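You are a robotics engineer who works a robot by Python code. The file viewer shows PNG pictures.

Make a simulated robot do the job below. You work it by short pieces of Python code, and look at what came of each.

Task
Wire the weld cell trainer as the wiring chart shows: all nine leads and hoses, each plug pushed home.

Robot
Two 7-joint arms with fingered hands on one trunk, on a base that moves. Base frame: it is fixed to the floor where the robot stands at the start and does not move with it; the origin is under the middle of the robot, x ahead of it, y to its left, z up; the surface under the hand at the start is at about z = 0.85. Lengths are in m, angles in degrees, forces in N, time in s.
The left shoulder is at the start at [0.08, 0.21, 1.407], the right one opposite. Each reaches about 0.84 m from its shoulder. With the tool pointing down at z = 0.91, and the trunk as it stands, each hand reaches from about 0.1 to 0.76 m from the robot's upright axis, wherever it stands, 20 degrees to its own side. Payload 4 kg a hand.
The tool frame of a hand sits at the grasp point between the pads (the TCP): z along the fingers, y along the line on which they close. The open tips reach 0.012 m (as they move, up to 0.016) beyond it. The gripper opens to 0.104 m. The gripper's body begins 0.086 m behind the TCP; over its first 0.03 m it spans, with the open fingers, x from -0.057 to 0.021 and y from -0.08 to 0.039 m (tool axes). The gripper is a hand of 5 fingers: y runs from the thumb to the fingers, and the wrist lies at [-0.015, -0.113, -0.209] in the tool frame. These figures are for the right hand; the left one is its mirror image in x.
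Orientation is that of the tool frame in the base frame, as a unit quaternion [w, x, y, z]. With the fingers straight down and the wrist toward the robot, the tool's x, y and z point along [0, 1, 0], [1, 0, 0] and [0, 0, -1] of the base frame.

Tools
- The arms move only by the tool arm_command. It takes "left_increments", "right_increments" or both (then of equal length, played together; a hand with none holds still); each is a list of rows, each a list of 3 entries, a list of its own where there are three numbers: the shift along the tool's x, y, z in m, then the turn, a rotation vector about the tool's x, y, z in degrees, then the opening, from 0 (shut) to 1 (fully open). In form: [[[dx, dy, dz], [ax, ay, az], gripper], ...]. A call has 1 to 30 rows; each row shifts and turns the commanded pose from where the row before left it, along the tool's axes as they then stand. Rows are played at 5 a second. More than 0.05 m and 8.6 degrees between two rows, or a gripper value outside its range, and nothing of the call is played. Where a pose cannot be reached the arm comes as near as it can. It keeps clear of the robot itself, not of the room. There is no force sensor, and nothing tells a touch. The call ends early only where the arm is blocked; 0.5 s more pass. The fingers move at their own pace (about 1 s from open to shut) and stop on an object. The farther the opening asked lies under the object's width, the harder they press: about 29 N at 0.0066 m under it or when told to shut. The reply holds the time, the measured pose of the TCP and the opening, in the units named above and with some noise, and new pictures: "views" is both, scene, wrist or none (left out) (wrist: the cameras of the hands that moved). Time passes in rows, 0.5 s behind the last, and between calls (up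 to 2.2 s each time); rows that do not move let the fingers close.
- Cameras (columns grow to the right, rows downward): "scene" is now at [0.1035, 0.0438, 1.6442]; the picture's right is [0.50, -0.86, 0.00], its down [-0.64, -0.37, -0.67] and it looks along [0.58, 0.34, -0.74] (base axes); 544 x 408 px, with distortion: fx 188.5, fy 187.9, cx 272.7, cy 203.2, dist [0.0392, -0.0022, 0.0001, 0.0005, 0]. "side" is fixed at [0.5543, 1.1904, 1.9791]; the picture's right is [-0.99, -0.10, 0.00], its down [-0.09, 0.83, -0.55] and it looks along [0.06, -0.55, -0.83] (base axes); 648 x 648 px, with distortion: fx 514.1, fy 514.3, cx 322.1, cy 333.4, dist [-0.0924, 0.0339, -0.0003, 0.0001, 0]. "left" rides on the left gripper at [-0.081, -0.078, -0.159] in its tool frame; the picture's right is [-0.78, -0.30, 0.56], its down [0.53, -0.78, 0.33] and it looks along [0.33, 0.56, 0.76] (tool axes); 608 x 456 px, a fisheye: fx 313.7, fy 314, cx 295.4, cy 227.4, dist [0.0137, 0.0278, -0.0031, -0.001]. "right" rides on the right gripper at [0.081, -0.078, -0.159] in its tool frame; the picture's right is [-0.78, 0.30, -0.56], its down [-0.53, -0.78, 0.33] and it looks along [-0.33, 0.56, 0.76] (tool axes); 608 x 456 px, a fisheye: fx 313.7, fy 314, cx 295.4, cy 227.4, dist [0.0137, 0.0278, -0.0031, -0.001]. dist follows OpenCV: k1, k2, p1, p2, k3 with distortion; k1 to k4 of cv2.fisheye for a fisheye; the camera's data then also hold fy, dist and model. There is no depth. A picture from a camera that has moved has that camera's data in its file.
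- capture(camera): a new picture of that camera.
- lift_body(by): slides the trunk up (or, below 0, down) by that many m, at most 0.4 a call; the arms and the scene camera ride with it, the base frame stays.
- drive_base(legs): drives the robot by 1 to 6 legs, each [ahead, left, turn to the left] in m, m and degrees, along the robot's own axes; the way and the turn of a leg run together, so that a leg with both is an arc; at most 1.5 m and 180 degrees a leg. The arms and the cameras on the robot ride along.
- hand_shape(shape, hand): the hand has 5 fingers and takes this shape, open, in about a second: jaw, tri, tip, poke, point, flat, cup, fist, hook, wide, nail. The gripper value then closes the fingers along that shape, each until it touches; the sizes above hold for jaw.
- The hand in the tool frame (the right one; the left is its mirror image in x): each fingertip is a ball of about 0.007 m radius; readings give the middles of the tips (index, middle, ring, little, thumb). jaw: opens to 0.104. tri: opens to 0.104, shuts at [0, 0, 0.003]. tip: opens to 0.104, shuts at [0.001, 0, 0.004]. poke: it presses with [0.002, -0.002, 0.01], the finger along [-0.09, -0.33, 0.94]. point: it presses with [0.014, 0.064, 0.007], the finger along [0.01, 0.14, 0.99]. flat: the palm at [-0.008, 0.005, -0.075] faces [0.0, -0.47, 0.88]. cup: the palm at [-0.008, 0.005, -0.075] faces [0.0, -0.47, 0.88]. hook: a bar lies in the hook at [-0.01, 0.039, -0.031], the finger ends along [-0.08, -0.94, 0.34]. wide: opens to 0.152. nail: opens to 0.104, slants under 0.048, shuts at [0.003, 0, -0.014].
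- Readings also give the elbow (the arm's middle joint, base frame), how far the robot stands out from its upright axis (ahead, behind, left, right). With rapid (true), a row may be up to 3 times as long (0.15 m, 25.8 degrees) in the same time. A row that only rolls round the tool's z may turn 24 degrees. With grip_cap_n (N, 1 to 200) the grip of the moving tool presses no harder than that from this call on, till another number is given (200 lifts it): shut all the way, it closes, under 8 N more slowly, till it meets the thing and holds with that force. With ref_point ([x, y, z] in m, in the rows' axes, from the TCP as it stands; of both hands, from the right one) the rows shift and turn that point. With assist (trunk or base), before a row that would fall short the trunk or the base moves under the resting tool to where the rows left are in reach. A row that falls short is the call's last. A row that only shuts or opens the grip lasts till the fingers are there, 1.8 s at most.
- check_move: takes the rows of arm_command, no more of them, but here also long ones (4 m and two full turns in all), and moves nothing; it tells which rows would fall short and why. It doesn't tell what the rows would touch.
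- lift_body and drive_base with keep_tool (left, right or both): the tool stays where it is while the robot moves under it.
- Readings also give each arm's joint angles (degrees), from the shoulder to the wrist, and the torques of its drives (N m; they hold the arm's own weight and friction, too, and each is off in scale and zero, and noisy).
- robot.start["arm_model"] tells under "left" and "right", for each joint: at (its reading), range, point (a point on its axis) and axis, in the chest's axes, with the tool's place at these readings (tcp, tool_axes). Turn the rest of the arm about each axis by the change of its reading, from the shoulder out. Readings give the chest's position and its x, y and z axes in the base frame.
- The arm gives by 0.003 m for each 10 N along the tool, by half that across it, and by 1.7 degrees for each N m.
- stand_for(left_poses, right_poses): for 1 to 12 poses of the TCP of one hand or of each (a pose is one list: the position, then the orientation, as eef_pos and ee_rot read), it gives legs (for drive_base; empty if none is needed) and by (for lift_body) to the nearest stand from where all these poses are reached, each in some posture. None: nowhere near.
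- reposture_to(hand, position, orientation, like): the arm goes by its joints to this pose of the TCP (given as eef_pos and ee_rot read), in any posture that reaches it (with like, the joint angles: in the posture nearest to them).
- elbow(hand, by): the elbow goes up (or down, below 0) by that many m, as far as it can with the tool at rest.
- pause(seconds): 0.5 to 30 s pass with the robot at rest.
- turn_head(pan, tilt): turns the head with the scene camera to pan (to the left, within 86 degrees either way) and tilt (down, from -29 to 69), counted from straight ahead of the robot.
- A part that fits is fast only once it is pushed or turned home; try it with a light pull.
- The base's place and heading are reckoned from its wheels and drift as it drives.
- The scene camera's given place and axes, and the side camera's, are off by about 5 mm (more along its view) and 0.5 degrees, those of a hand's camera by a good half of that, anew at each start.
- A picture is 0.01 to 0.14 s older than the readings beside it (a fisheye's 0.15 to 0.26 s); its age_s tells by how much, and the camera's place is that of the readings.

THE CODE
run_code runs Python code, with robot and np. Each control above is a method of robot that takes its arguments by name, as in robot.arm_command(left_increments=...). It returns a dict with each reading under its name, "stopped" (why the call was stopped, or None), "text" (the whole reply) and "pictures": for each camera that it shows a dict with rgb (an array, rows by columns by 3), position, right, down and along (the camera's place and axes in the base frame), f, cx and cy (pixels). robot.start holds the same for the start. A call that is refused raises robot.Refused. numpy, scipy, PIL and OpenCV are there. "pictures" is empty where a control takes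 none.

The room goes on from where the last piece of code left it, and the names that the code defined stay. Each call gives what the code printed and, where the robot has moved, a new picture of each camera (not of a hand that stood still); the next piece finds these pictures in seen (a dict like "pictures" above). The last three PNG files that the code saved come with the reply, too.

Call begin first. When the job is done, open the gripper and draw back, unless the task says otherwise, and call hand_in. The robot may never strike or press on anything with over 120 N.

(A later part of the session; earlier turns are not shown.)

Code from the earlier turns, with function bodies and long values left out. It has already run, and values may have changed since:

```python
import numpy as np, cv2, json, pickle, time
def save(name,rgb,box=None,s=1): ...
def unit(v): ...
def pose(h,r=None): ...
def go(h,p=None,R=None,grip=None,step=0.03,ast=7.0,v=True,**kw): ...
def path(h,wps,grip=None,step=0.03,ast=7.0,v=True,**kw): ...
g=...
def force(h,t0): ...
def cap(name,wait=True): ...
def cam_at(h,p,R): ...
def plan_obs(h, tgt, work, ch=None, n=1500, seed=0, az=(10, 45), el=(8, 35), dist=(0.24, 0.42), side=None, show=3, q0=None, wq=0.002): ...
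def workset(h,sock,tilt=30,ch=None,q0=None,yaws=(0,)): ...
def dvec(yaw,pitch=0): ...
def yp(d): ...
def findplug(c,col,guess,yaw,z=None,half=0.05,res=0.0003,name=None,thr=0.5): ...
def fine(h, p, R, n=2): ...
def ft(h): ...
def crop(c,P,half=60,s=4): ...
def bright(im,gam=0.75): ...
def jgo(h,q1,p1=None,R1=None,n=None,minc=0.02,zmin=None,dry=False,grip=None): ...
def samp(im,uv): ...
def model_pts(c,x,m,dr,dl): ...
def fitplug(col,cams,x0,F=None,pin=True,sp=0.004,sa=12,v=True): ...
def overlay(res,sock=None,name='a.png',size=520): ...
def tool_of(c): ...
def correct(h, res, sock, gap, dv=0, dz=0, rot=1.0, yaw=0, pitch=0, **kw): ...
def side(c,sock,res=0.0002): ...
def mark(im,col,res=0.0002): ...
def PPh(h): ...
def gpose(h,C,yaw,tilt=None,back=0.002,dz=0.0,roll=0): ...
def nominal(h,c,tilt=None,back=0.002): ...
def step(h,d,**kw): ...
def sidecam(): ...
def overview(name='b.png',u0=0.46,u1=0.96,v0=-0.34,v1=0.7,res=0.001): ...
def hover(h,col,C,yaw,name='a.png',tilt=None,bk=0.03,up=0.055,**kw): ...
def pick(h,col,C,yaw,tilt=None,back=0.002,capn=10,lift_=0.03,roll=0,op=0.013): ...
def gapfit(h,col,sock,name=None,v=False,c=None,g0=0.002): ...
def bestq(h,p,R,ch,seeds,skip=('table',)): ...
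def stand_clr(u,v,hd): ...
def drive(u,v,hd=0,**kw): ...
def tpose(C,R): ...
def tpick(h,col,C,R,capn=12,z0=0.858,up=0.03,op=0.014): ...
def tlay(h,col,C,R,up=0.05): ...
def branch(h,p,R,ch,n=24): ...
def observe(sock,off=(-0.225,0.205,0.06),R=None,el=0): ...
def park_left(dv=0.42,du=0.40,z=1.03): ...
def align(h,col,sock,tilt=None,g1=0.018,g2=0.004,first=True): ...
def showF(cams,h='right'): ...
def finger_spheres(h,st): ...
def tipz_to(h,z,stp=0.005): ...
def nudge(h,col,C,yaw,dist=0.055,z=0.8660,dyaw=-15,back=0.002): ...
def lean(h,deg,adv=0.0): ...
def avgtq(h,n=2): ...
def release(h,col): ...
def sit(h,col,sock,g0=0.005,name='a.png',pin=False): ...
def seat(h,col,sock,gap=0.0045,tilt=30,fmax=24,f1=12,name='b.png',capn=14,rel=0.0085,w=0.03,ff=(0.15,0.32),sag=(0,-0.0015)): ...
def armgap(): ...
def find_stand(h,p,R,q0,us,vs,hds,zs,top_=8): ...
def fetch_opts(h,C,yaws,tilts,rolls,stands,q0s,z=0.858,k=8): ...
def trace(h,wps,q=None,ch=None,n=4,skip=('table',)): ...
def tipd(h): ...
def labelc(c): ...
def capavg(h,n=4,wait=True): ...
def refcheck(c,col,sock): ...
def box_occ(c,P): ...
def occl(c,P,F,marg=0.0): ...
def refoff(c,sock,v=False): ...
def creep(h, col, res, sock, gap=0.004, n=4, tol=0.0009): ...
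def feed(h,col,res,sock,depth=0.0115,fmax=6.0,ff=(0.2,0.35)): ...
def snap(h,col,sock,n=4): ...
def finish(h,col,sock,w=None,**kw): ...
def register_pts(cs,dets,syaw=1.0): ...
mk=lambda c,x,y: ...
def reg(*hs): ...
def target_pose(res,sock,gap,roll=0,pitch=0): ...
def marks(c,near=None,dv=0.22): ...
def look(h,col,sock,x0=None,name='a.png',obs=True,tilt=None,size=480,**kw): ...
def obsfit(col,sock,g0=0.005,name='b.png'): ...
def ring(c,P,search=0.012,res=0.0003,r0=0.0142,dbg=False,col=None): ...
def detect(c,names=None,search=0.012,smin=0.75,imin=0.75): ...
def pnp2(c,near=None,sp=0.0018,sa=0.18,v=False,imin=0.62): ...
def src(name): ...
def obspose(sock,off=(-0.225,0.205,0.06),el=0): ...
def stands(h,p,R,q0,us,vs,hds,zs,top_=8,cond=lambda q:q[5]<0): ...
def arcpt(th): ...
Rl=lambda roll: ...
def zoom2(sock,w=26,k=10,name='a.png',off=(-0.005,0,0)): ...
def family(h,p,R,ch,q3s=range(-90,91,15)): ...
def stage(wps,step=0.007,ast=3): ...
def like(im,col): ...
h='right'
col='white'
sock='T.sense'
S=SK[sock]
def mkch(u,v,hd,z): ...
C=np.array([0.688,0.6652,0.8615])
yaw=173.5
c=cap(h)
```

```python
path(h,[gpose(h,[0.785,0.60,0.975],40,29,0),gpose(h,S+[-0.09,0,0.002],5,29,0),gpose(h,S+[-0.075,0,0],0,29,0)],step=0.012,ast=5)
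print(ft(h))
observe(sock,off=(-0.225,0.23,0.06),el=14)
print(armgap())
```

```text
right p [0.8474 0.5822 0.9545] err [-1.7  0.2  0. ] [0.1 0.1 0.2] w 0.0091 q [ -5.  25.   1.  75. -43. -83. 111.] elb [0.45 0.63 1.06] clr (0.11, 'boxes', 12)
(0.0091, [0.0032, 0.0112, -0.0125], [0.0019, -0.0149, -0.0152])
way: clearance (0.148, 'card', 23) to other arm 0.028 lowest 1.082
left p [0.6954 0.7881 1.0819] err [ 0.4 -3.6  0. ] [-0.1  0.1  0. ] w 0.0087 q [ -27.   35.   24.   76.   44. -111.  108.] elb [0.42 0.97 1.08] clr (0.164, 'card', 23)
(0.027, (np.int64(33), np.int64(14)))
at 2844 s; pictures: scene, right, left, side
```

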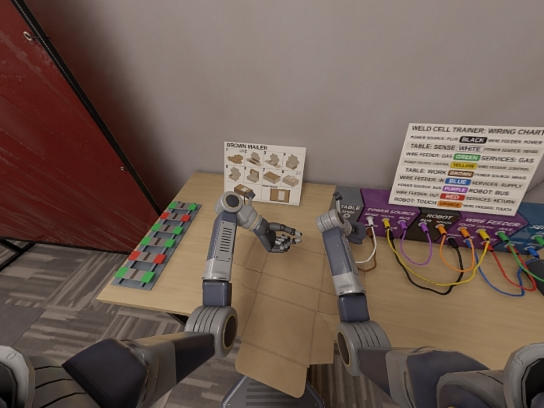

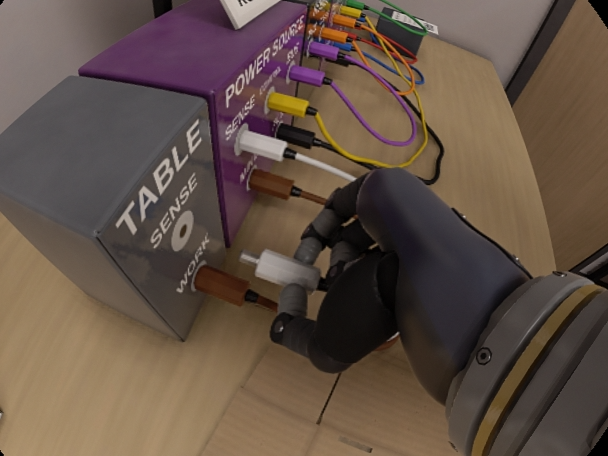

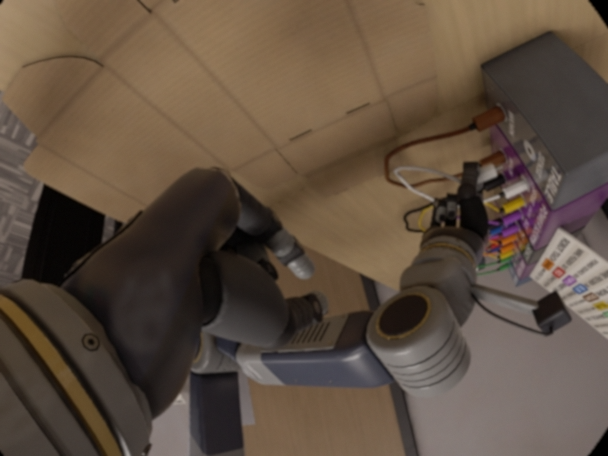

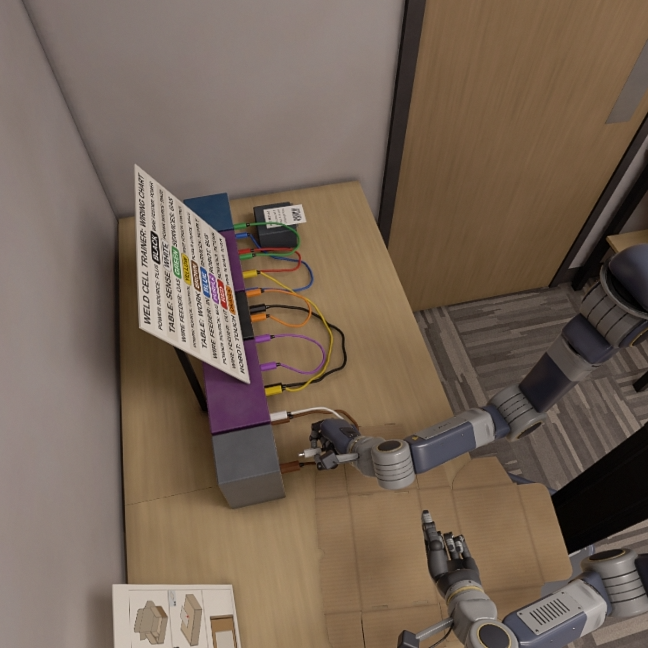

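```python
g.inhand=None; c=pnp2(cap(h),sock); res=look(h,col,sock,x0=nominal(h,c,26,0.005))
print({k:v for k,v in res.items() if k in('tip','yaw','pitch','d')})
```

```text
fit C [0.8478 0.587  0.9698] yaw -1.1 pitch 2.1 sd [0.1 0.2 0.4] [1.1 2. ] n [(28, 5), (20, 0)] dr,dl [-0.3  0.3  0.5  1.5] rms 0.7
  tip-socket mm [-42.2   3.5   2.9] yp [-1.1  2.1] in hand [ 4.4 -1.3  1.3] [0.893 0.024 0.449] tips 0.0259 rings/marks [(6, 0), (0, 4)] off [0.1 1.9 0.8]
{'d': array([ 0.9992, -0.0189,  0.0366]), 'tip': array([0.8778, 0.5865, 0.9709])}
at 2845 s; pictures: scene, side, a.png
```

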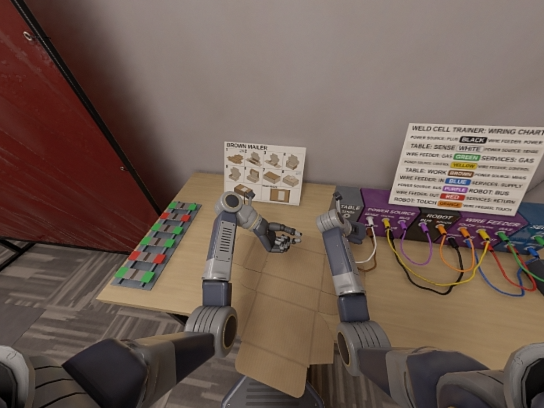

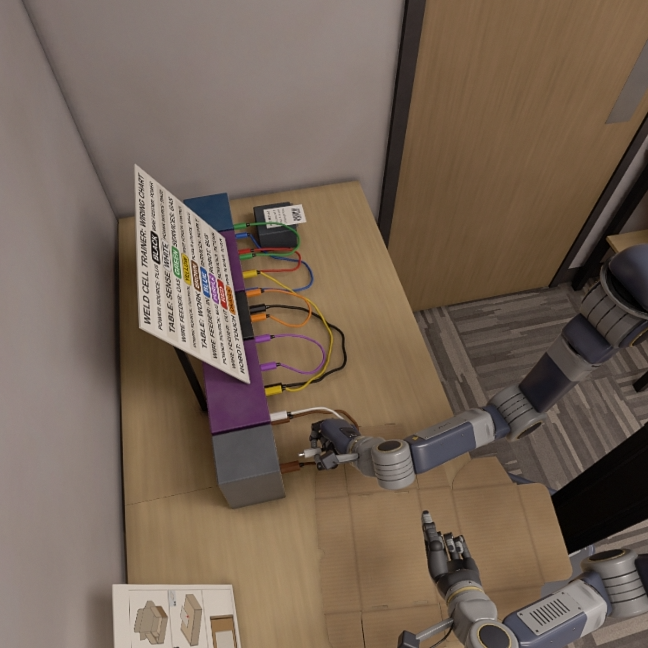

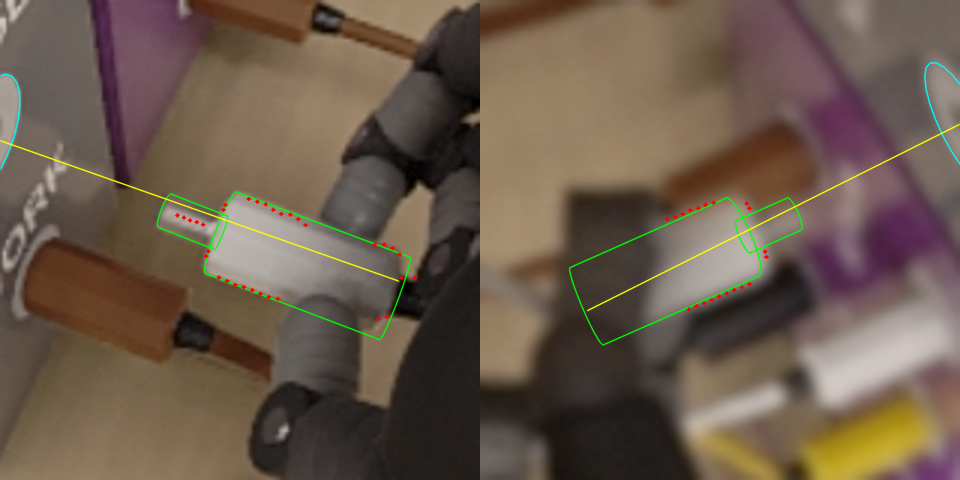

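```python
correct(h,res,sock,0.020,rot=0.5); res=look(h,col,sock); print(armgap())
```

```text
correct: turn 1.2 shift [22.  -3.7 -2.3]
right p [0.8678 0.5793 0.9533] err [-3.2  1.   1.1] [ 0.1 -0.2  0.2] w 0.0093 q [ -4.  29.   1.  69. -43. -81. 110.] elb [0.46 0.63 1.07] clr (0.086, 'boxes', 12)
fit C [0.8711 0.5818 0.9676] yaw -0.4 pitch 1.5 sd [0.2 0.2 0.3] [1.1 1.8] n [(26, 2), (23, 0)] dr,dl [-0.3  0.1  0.1  1. ] rms 0.69
  tip-socket mm [-18.9  -1.4   0.4] yp [-0.4  1.5] in hand [ 4.7 -1.5  1. ] [0.894 0.019 0.449] tips 0.0259 rings/marks [(2, 6), (0, 1)] off [ 2.4  0.4 -0.6]
(0.042, (np.int64(33), np.int64(14)))
at 2846 s; pictures: scene, right, side, a.png
```

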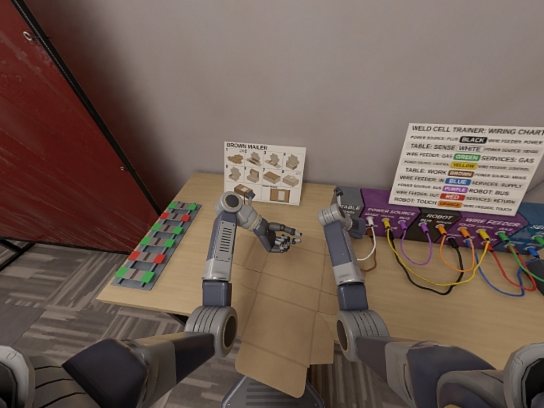

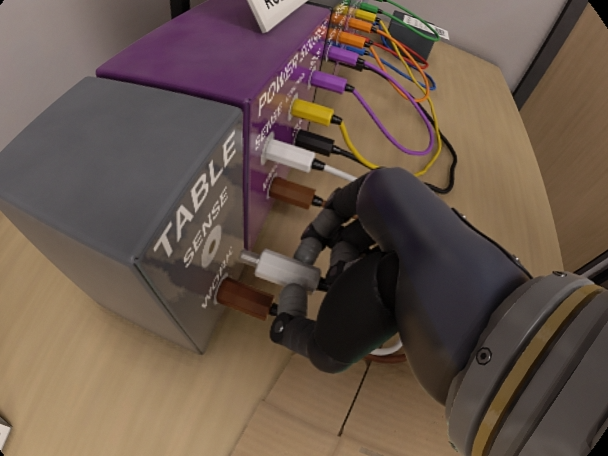

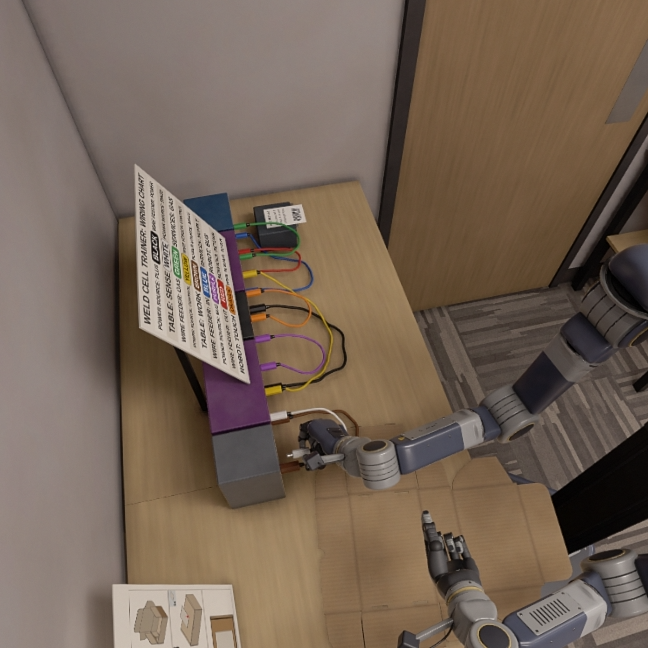

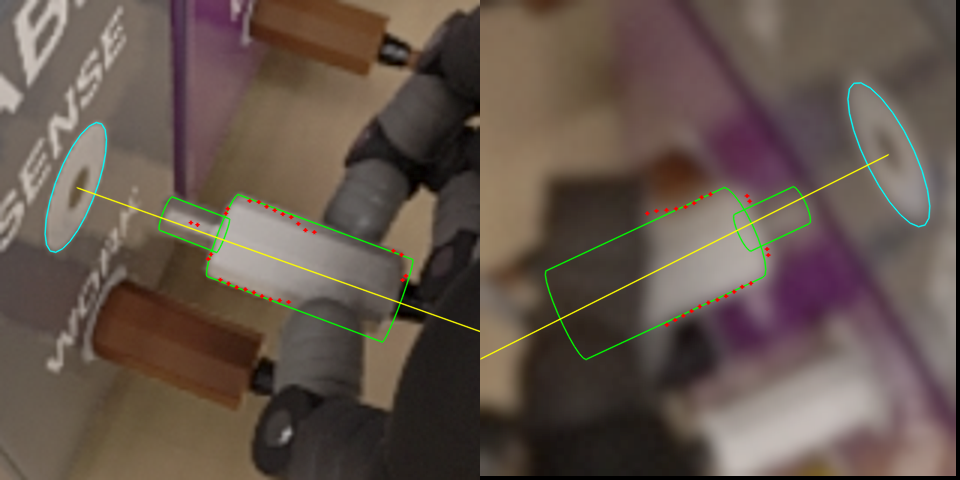

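```python
res=creep(h,col,res,sock,gap=0.005)
zoom2(sock,name='b.png')
```

```text
tip-socket mm [-12.3   0.1   0.3] yp [2.  1.7] in hand [ 4.8 -0.6  0.4] [ 0.895 -0.02   0.446] tips 0.0265 rings/marks [(1, 6), (0, 1)] off [-0.3  0.8 -0.3]
  tip-socket mm [-6.5  0.9  1.6] yp [4.4 4.8] in hand [ 5.3 -0.5  0.9] [ 0.917 -0.061  0.394] tips 0.0265 rings/marks [(1, 6), (0, 1)] off [1.1 0.3 0.1]
  tip-socket mm [-4.2  2.4  3.4] yp [4.9 6.1] in hand [ 6.7 -2.3 -1.7] [ 0.925 -0.069  0.373] tips 0.0265 rings/marks [(1, 6), (0, 0)] off [ 1.2 -0.3 -0.7]
  tip-socket mm [-5.2 -1.5 -2.3] yp [4.6 4.7] in hand [ 4.7 -0.9  0.1] [ 0.916 -0.065  0.396] tips 0.0265 rings/marks [(1, 6), (0, 1)] off [-0.4  0.5  0.9]
at 2855 s; pictures: scene, right, side, a.png, b.png
```

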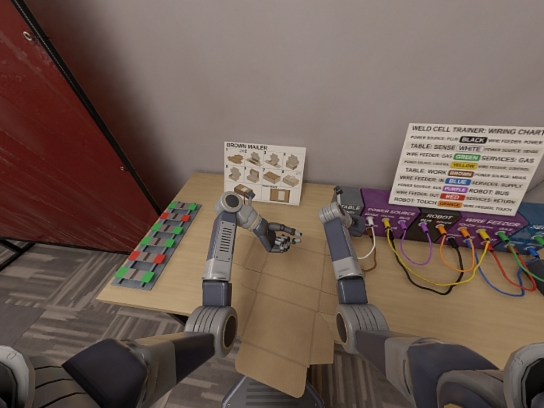

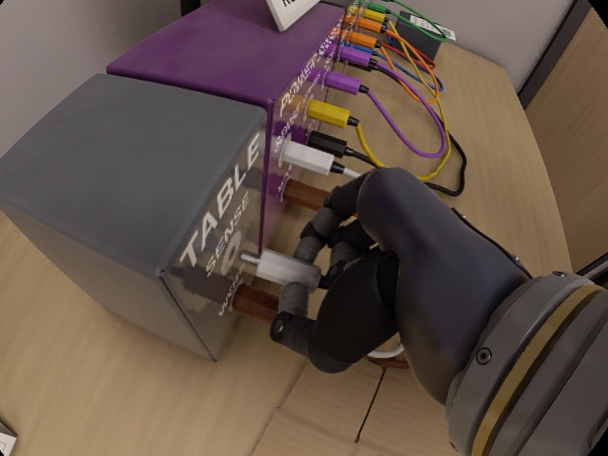

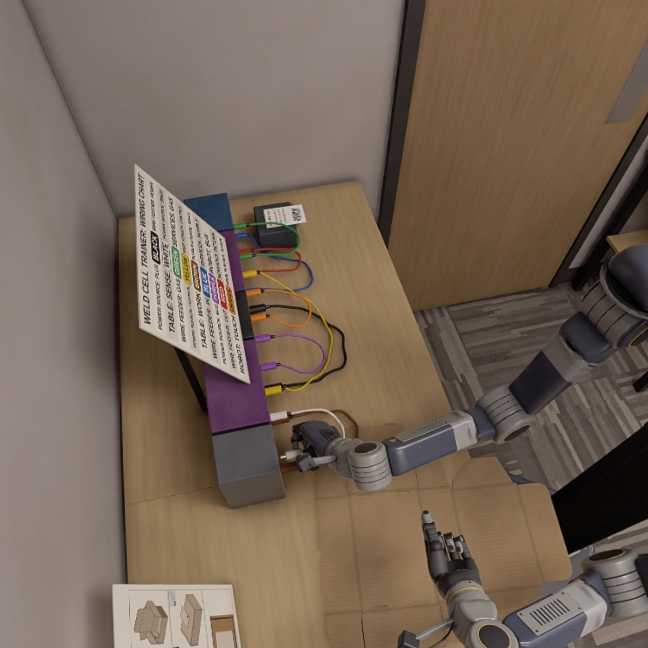

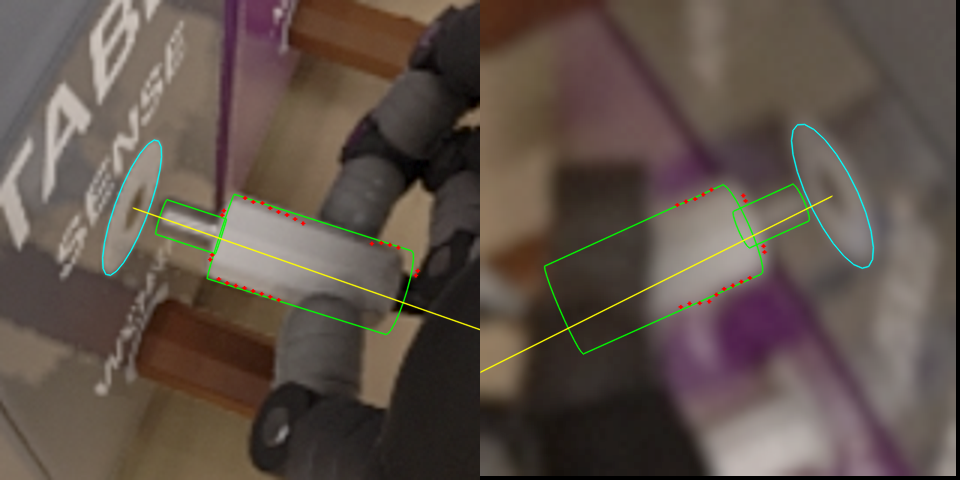

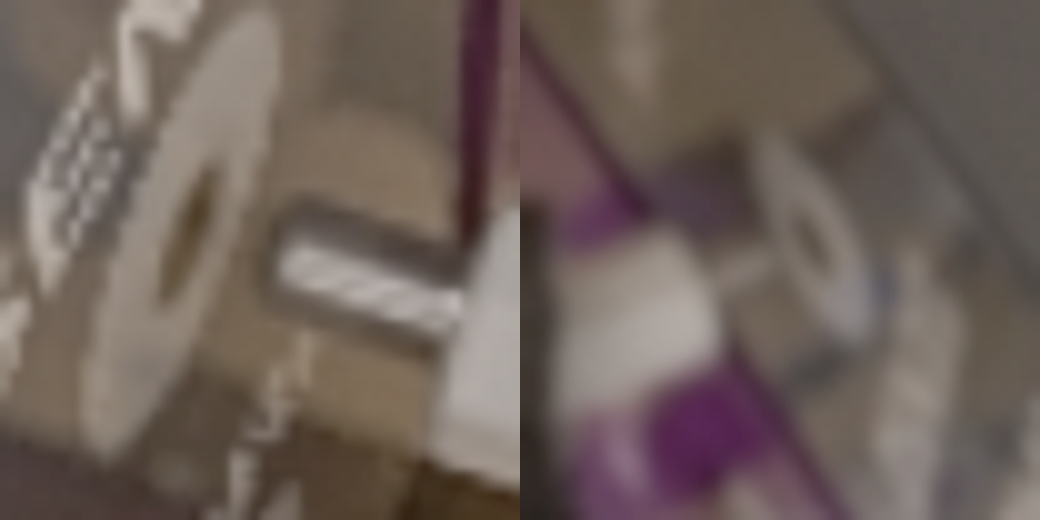

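```python
print(src('feed')); print(src('creep')); print(src('correct'))
for i in range(3): r=look(h,col,sock)
print(g.cmd[h][0],pose(h)[0])
```

```text
('lib33.py', "def feed(h,col,res,sock,depth=0.0115,fmax=6.0,ff=(0.2,0.35)):\n    S=SK[sock]; pm,Rm=avgpose(h,2); tl=(res['tip']-pm)@Rm; out=[]; e=S-res['tip']\n    step(h,[0.001,0.6*e[1],0.6*e[2]],check=False); t0=avgtq(h,2); F=np.zeros(3)\n    for i in range(16):\n        k=1.0 if F[0]>2.0 else 0.0\n        step(h,[0.0018,0.0018*ff[0]*k,0.0018*ff[1]*k],check=False); p,R=pose(h); e=S-(p+R@tl); F=force(h,t0); out.append(tuple(round(float(-x)*1000,1) for x in e)+(round(float(F[0]),1),))\n        if -e[0]>depth or F[0]>(fmax if -e[0]>0.003 else 4.0): break\n    print('feed',out,tipd(h)); return -e[0]")
('lib33.py', "def creep(h,col,res,sock,gap=0.004,n=4,tol=0.0009):\n    # close in on the socket by sight, no turning\n    for i in range(n):\n        e=SK[sock]-res['tip']\n        if e[0]<gap+0.002 and np.linalg.norm(e[1:])<tol: break\n        step(h,[np.clip(e[0]-gap,0.0003,0.006),0.75*e[1],0.75*e[2]],step=0.003,check=False); res=look(h,col,sock,name=None,v=False,sp=0.002,sa=3)\n    overlay(res,sock,'a.png',480); return res")
('lib15.py', "def correct(h,res,sock,gap,dv=0,dz=0,rot=1.0,yaw=0,pitch=0,**kw):\n    # turn about the plug and shift so that the pin's tip stands gap before the socket's face\n    d=res['d']; dt=dvec(yaw,pitch); ax=np.cross(d,dt); ang=np.degrees(np.arcsin(min(1,np.linalg.norm(ax)))); Q=rv(unit(ax+1e-12)*ang*rot)\n    pm,Rm=tool_of(res['cams'][0]); tgt=SK[sock]+[-gap,dv,dz]\n    pn=tgt+Q@(pm-res['tip']); pc,Rc=g.cmd[h]\n    print('correct: turn %.1f shift'%(ang*rot),((pn-pm)*1000).round(1))\n    return go(h,pc+(pn-pm),Q@Rc,step=0.008,ast=3,**kw)")
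fit C [0.886  0.5792 0.9626] yaw 1.4 pitch 4.9 sd [0.2 0.2 0.4] [1.1 2. ] n [(27, 0), (20, 0)] dr,dl [-0.1  0.6 -0.2  0.3] rms 0.7
  tip-socket mm [-4.1 -3.1 -2.8] yp [1.4 4.9] in hand [ 5.3 -0.9  1.2] [ 0.919 -0.01   0.394] tips 0.0252 rings/marks [(1, 6), (0, 1)] off [-0.5  0.5  1. ]
fit C [0.8865 0.5792 0.9626] yaw 1.0 pitch 4.7 sd [0.2 0.3 0.4] [1.2 2.1] n [(25, 0), (20, 0)] dr,dl [-0.1  0.2 -0.  -0.2] rms 0.51
  tip-socket mm [-3.6 -3.2 -2.9] yp [1.  4.7] in hand [ 5.8 -1.   1.4] [ 0.918 -0.004  0.397] tips 0.0252 rings/marks [(1, 6), (0, 1)] off [-0.5  0.4  0.9]
fit C [0.8851 0.5805 0.9655] yaw 0.5 pitch 4.1 sd [0.2 0.2 0.3] [1.1 1.8] n [(27, 1), (22, 0)] dr,dl [-0.4  0.9 -0.1  0.1] rms 0.73
  tip-socket mm [-4.9 -2.2 -0.4] yp [0.5 4.1] in hand [ 5.9 -2.3 -1.7] [0.914 0.005 0.406] tips 0.027 rings/marks [(1, 6), (0, 0)] off [-0.5  0.4  1. ]
[0.8849 0.5767 0.9479] [0.8851 0.5768 0.9466]
at 2856 s; pictures: scene, side, a.png
```

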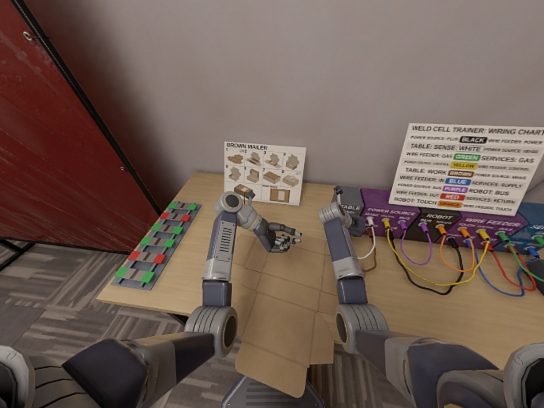

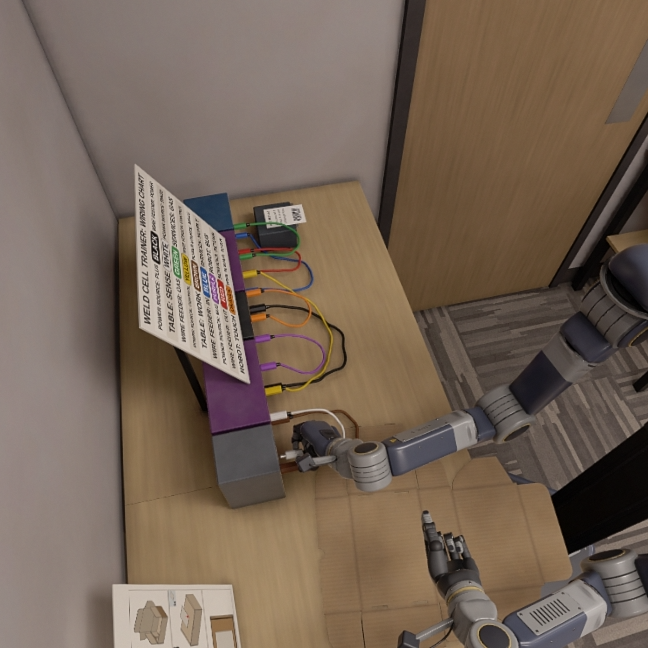

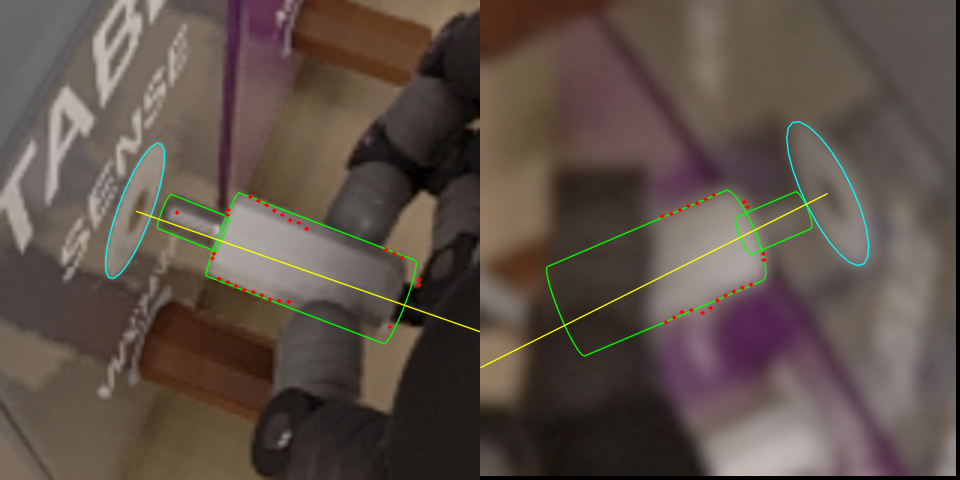

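```python
cl=cap('left'); cr=cap('right')
for c in (cl,cr): print(c['position'].round(3), unit(S-c['position']).round(2), np.linalg.norm(S-c['position']).round(3))
step(h,[-0.003,0.002,0.0025],check=False)
observe(sock,off=(-0.215,0.225,0.06),el=2)
print(armgap())
cl=cap('left'); print(cl['position'].round(3), unit(S-cl['position']).round(2), np.linalg.norm(S-cl['position']).round(3))
r=look(h,col,sock); zoom2(sock,name='b.png')
```

```text
[0.784 0.947 1.143] [ 0.32 -0.85 -0.41] 0.426
[0.878 0.657 1.126] [ 0.23 -0.41 -0.88] 0.179
left p [0.7056 0.8037 1.036 ] err [ 0.6 -2.1  0.2] [-0.3  0.1 -0.2] w 0.0087 q [ -23.   32.   28.   62.   51. -105.   93.] elb [0.41 0.97 1.08] clr (0.159, 'card', 23)
(0.074, (np.int64(33), np.int64(14)))
[0.794 0.971 1.063] [ 0.3  -0.93 -0.23] 0.419
fit C [0.8829 0.5826 0.9665] yaw 1.9 pitch 3.3 sd [0.2 0.2 0.4] [1.  1.7] n [(26, 1), (18, 0)] dr,dl [-0.3  0.1 -0.6 -0.1] rms 0.87
  tip-socket mm [-7.2  0.6  0.2] yp [1.9 3.3] in hand [ 6.8 -2.2 -0.2] [ 0.908 -0.019  0.419] tips 0.0266 rings/marks [(1, 6), (0, 0)] off [0.3 1.7 1.4]
at 2863 s; pictures: scene, right, left, side, a.png, b.png
```

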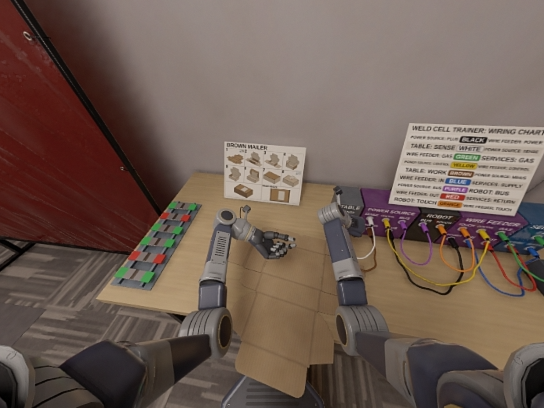

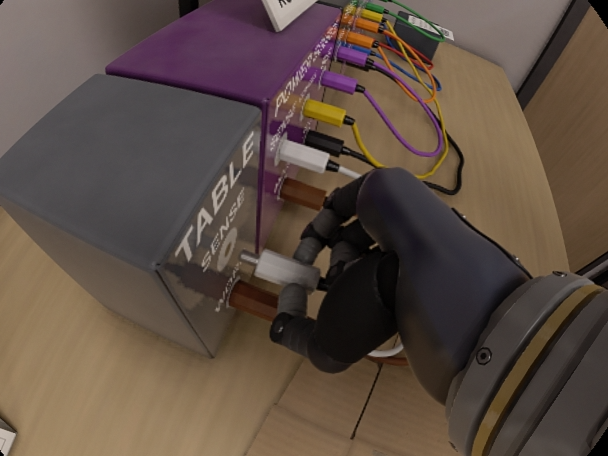

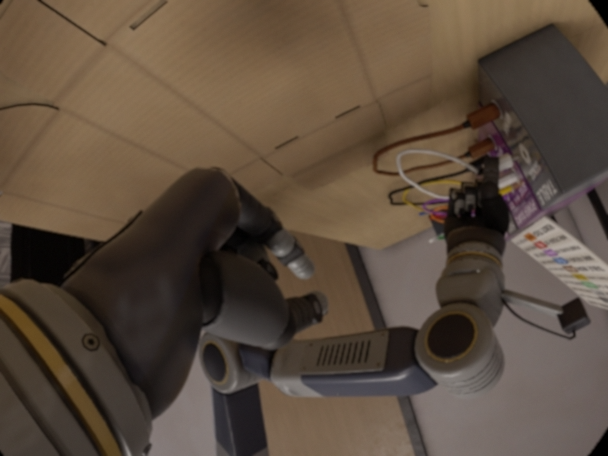

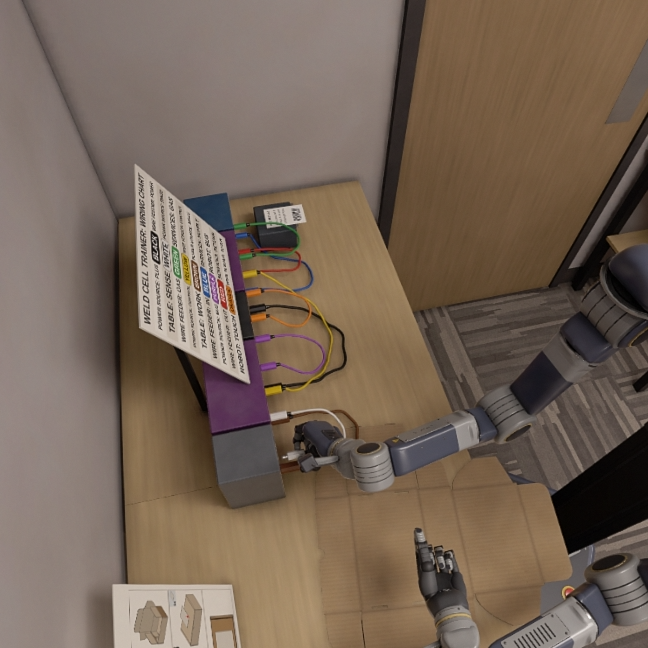

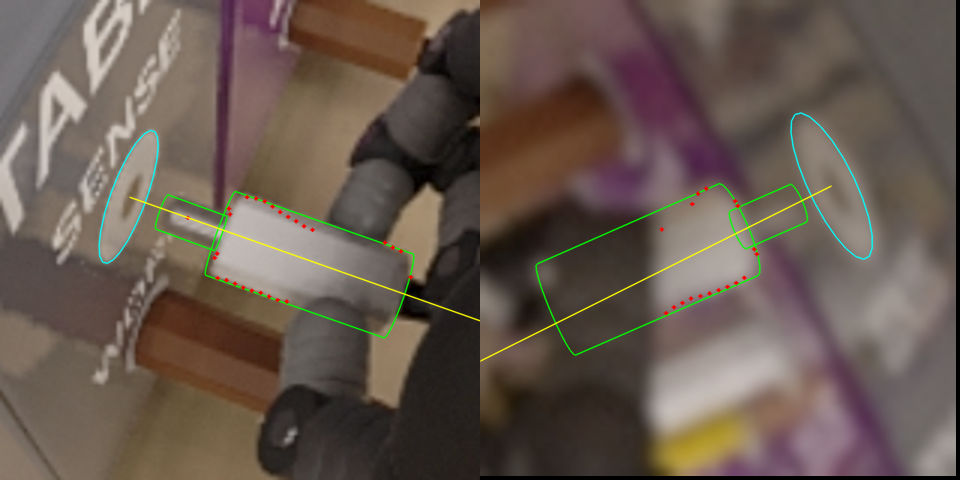

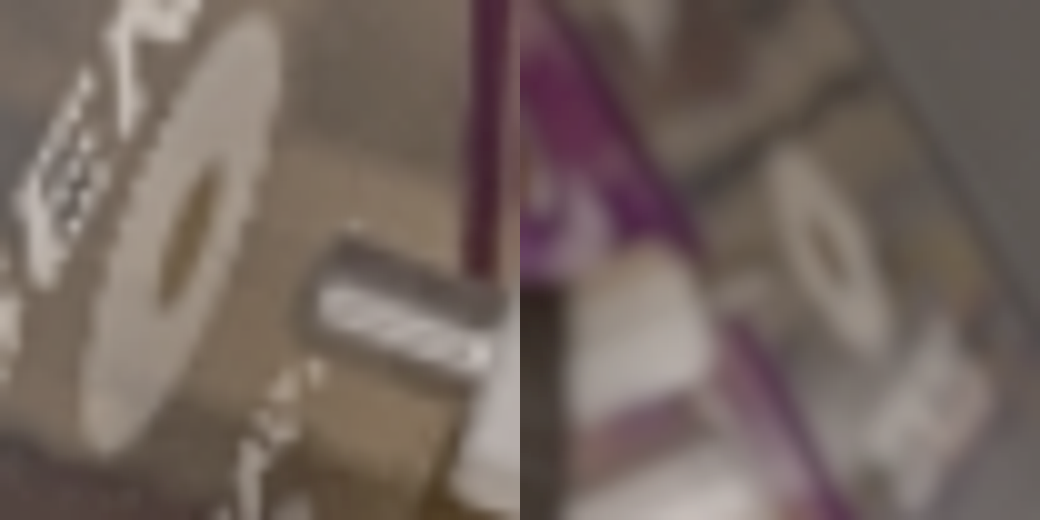

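```python
res=r; res['tip']=S+[-0.0072,0.0003,0.0]
T0=avgtq(h,2)
dep=feed(h,col,res,sock,depth=0.010,ff=(0.2,0.3))
zoom2(sock,name='b.png')
```

```text
feed [(-5.6, 0.2, 0.7, 0.6), (-2.0, 1.4, 2.9, 0.6), (-0.8, 0.9, 2.2, 0.3), (1.1, 0.7, 1.7, 0.2), (2.3, 0.2, 0.9, 0.7), (4.0, -0.0, 2.4, 1.6), (6.2, 0.8, 3.1, 1.8), (6.3, 0.2, 4.2, 2.2), (6.7, 0.5, 3.8, 4.2), (7.9, 1.1, 2.7, 5.3), (8.4, 1.2, 3.5, 6.7)] 0.0236
at 2874 s; pictures: scene, right, side, b.png
```

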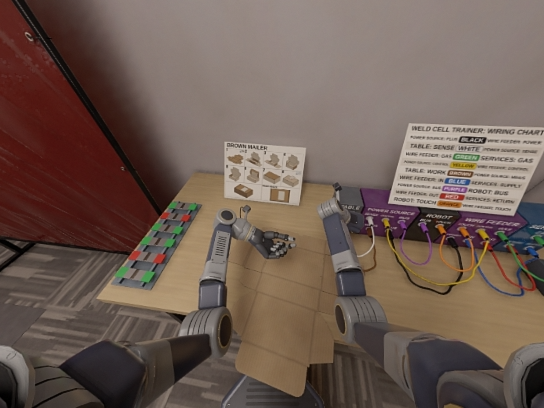

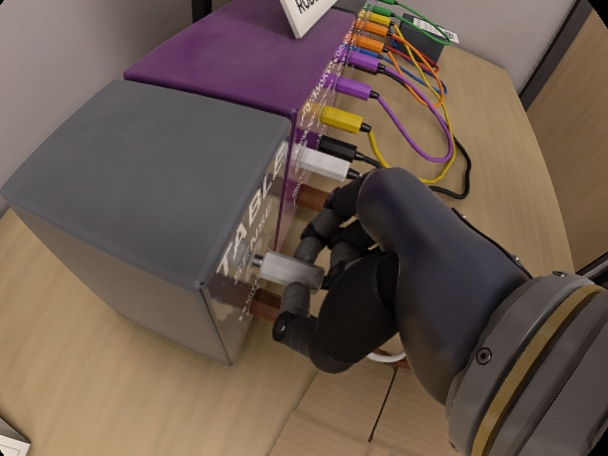

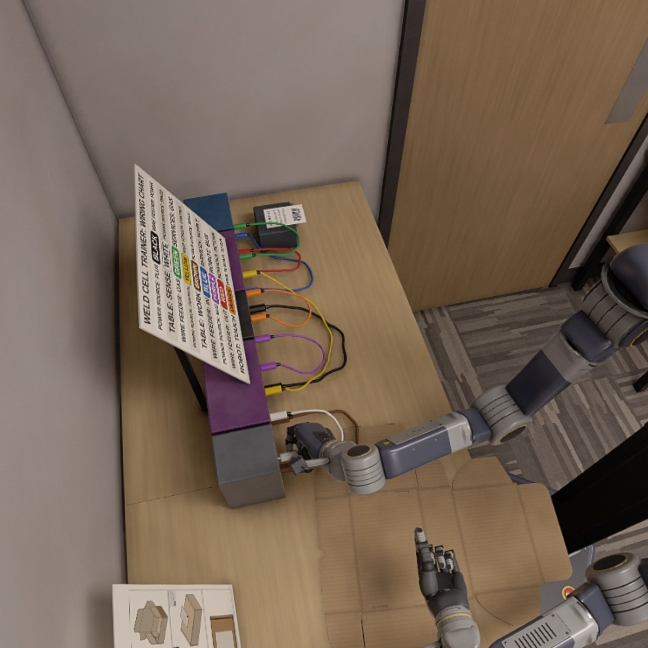

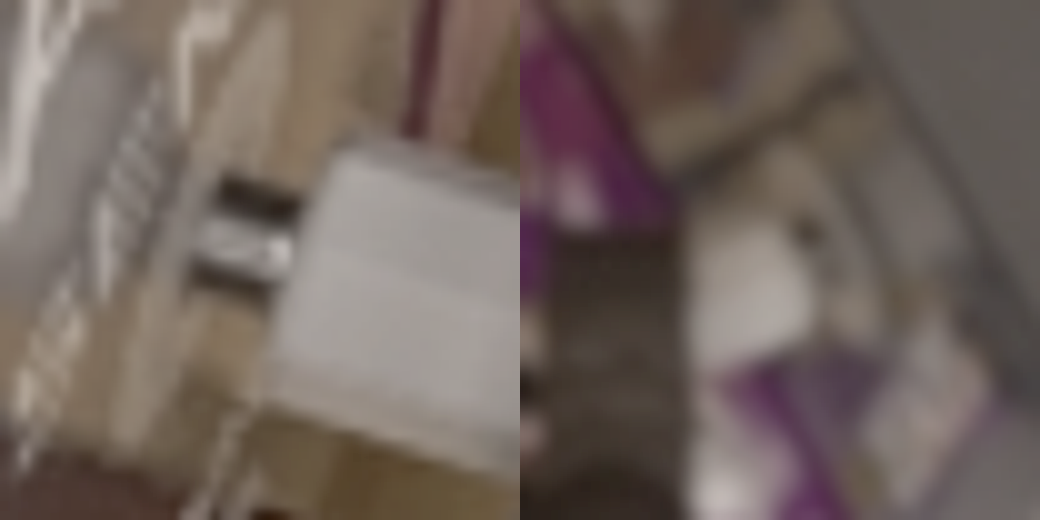

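```python
p0=pose(h)[0]
for i in range(6):
    step(h,[0.0017,0.0001,-0.0002],check=False,tol=0.025)
    F=force(h,T0); print(((pose(h)[0]-p0)*1000).round(1),F.round(1),tipd(h))
    if F[0]>10.5: break
zoom2(sock,name='b.png')
```

```text
[ 1.  -0.2 -0.5] [6.8 1.6 4.2] 0.0238
[ 2.8  0.2 -1. ] [9.1 1.6 3.3] 0.0248
[ 7.4 -1.1  0.1] [4.5 0.5 2.9] 0.024
[8.9 1.  0.2] [5.8 0.1 2. ] 0.024
[ 9.6  1.5 -0.5] [5.8 0.8 2.1] 0.024
[ 9.6 -0.  -0.1] [6.2 0.9 3.1] 0.024
at 2880 s; pictures: scene, right, side, b.png
```

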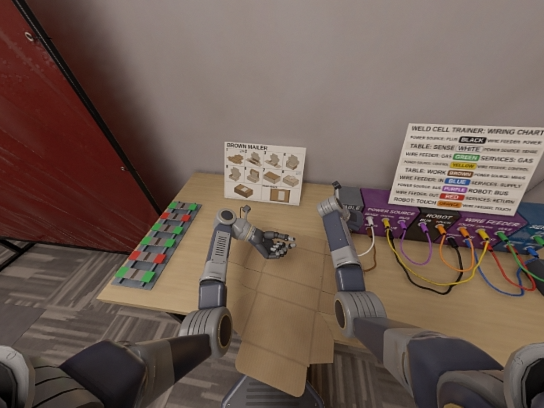

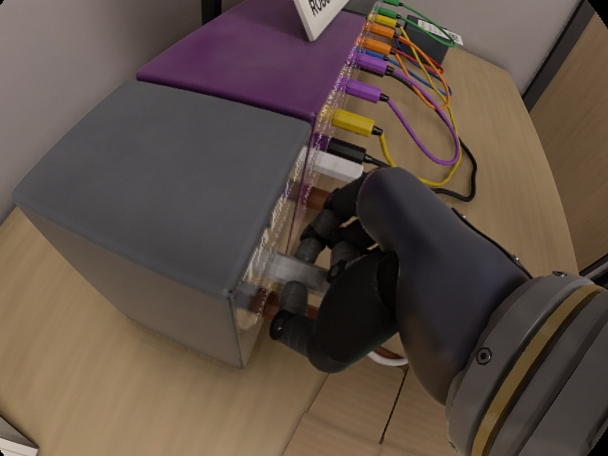

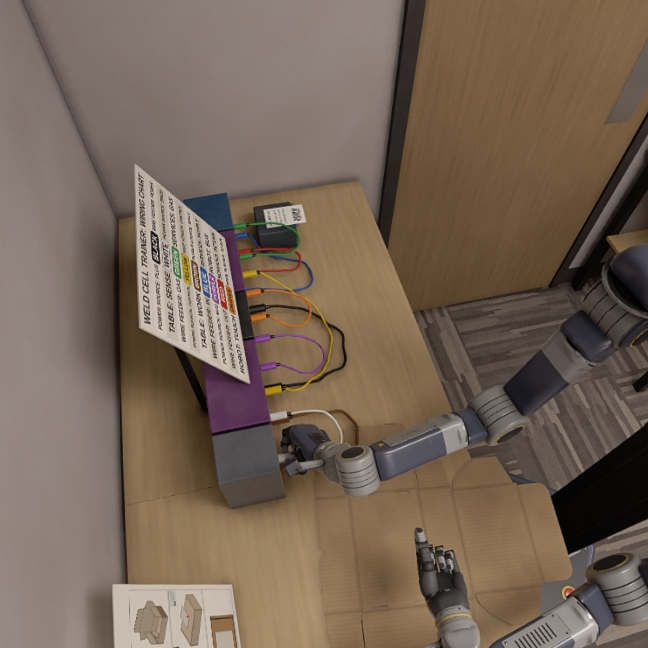

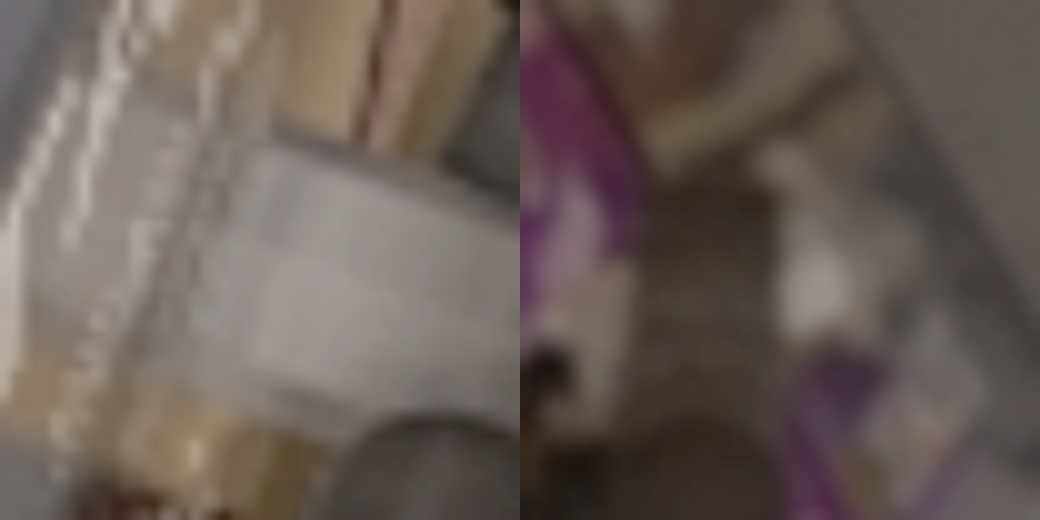

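```python
print(src('release')); print(src('seat')); print(src('finish')); print(src('sit')); print(src('gapfit'))
release(h,col)
go(h,*gpose(h,S+[-0.068,0,0.028],0,30,0),step=0.01)
zoom2(sock,w=45,k=6,name='b.png',off=(-0.02,0,0))
```

```text
('lib27.py', "def release(h,col):\n    p,R=avgpose(h,2); d=p-g.cmd[h][0]; step(h,[min(0,d[0]),0.5*d[1],0.5*d[2]],check=False)\n    go(h,grip=(2*PL[col]['r']+0.012)/0.104,v=False); step(h,[-0.012,0,0.014]); step(h,[-0.022,0,0.012])")
('lib29.py', "def seat(h,col,sock,gap=0.0045,tilt=30,fmax=24,f1=12,name='b.png',capn=14,rel=0.0085,w=0.03,ff=(0.15,0.32),sag=(0,-0.0015)):\n    m=PL[col]; S=SK[sock]; P=S+[-(m['L']+gap+rel),sag[0],sag[1]]-g.off*0.7; op=(2*m['r']+0.010)/0.104\n    go(h,grip=op,v=False)\n    fine(h,*gpose(h,P+[-0.004,0,0.018],0,tilt,0)); go(h,*gpose(h,P,0,tilt,0),step=0.006,v=False)\n    go(h,grip=w,grip_cap_n=capn,v=False); step(h,[0,-sag[0],-sag[1]],check=False); t0=avgtq(h,3)\n    p0=pose(h)[0]; c0=g.cmd[h][0].copy(); out=[]; w0=ft(h)[0]; ims=[]\n    c=pnp(cap(h)); ims.append(bright(crop(c,S-[0.026,0,0],60,3)[0])); st=dict(gl=gap*1000,F=np.zeros(3),du=0)\n    def meas(tag,force_=False):\n        F=force(h,t0); dp=pose(h)[0]-p0\n        if F[0]>6.5 or dp[0]>gap or force_:\n            st['gl'],_=gapfit(h,col,sock,g0=max(0.0005,min(st['gl']/1000,gap)-0.001)); F=(F+force(h,t0))/2; dp=(dp+pose(h)[0]-p0)/2\n        st['F']=F; st['du']=dp[0]; out.append('%s dp %s cmd %s F %s gap %.1f'%(tag,(dp*1000).round(1),((g.cmd[h][0]-c0)*1000).round(1),F.round(1),st['gl']))\n    def pushto(f):\n        for i in range(16):\n            if st['F'][0]>f or st['du']>gap+0.014: break\n            k=1.0 if (st['F'][0]>2.5 and st['gl']>=1.5) else 0.2\n            step(h,[0.002,0.002*ff[0]*k,0.002*ff[1]*k],check=False,tol=0.04); meas('push')\n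            if st['gl']<1.5 and st['F'][0]>9.5: break\n    f=f1\n    while True:\n        pushto(f)\n        if st['gl']<1.5 or st['du']>gap+0.014: break\n        cc,R=g.cmd[h]\n        for rad in (0.0018,0.0038):\n            wps=[(cc+rad*np.array([0,0.8*np.sin(a),np.cos(a)]),R) for a in np.linspace(0,2*np.pi,9)]\n            path(h,wps+[(cc,R)],step=0.0015,v=False,check=False,tol=0.04); meas('wig',True)\n            if st['gl']<1.5: break\n        if st['gl']<1.5: pushto(9.5); break\n        f=max(f,st['F'][0])+3\n        if f>fmax: break\n    if st['gl']<1.5: step(h,[0.002,0,0],check=False,tol=0.04); meas('end',True)\n    print('\\n'.join(out[-g.nout:]),'w',w0,ft(h)[0]); gp,res=gapfit(h,col,sock,g0=max(0.0005,st['gl']/1000)); ims.append(bright(crop(res['cams'][0],S-[0.026,0,0],60,3)[0]))\n    go(h,c0+[st['du']+0.001,0,0],check=False,tol=0.04,step=0.004,v=False)\n    go(h,grip=op,v=False); step(h,[-0.003,0,0.025]); step(h,[0.004,0,0.010]); syncavg(h,2)\n    gp2,res=gapfit(h,col,sock,g0=max(0.0005,gp/1000)); ims.append(bright(crop(res['cams'][0],S-[0.026,0,0],60,3)[0])); print('gap pushed',gp,'after',gp2)\n    step(h,[-0.022,0,0.017]); save(name,np.hstack(ims)); return gp2")
('lib34.py', "def finish(h,col,sock,w=None,**kw):\n    release(h,col); go(h,*gpose(h,SK[sock]+[-0.068,0,0.028],0,30,0),step=0.015,v=False)\n    r=sit(h,col,sock,g0=0.002); m=PL[col]; S=SK[sock]\n    fr=r['C']+r['d']*m['L']/2-S; tl=r['C']-r['d']*(m['L']/2+0.005)-S\n    if not(-0.009<fr[0]<0.0015 and np.linalg.norm(fr[1:])<0.004): print('CHECK: not as expected'); return None\n    gp=seat(h,col,sock,gap=max(0.0007,-fr[0]),w=w or (0.05 if m['r']>0.01 else 0.03),sag=(float(np.clip(tl[1],-0.002,0.002))*0.7,float(np.clip(tl[2],-0.003,0.0))),**kw)\n    if gp<1.8: g.seated[sock]=col\n    return gp")
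('lib28.py', "def sit(h,col,sock,g0=0.005,name='a.png',pin=False):\n    cs=[pnp(cap(h)),pnp(cap(other(h),False))]; m=PL[col]\n    r=fitplug(col,cs,np.r_[SK[sock]-[m['L']/2+g0,0,0],0,1],finger_spheres(h,cs[0]['st']),pin=pin,sa=5)\n    fr=r['C']+r['d']*m['L']/2-SK[sock]; tl=r['C']-r['d']*m['L']/2-SK[sock]; print('  front',(fr*1000).round(1),'tail',(tl*1000).round(1))\n    if name: overlay(r,sock,name,480)\n    return r")
('lib16.py', "def gapfit(h,col,sock,name=None,v=False,c=None,g0=0.002):\n    c=c or pnp(cap(h)); m=PL[col]\n    res=fitplug(col,[c],np.r_[SK[sock]-[m['L']/2+g0,0,0],0,0],finger_spheres(h,c['st']),pin=False,v=v,sp=np.array([0.004,0.0008,0.0004]),sa=2)\n    if name: overlay(res,sock,name,480)\n    return round(float(0.92-res['C'][0]-m['L']/2)*1000,1),res")
right p [0.8555 0.583  0.9823] err [-0.8  1.  -0.2] [0.5 0.1 0.1] w 0.0288 q [ -5.  27.   1.  77. -43. -85. 109.] elb [0.45 0.63 1.06] clr (0.11, 'boxes', 12)
at 2889 s; pictures: scene, right, side, b.png
```

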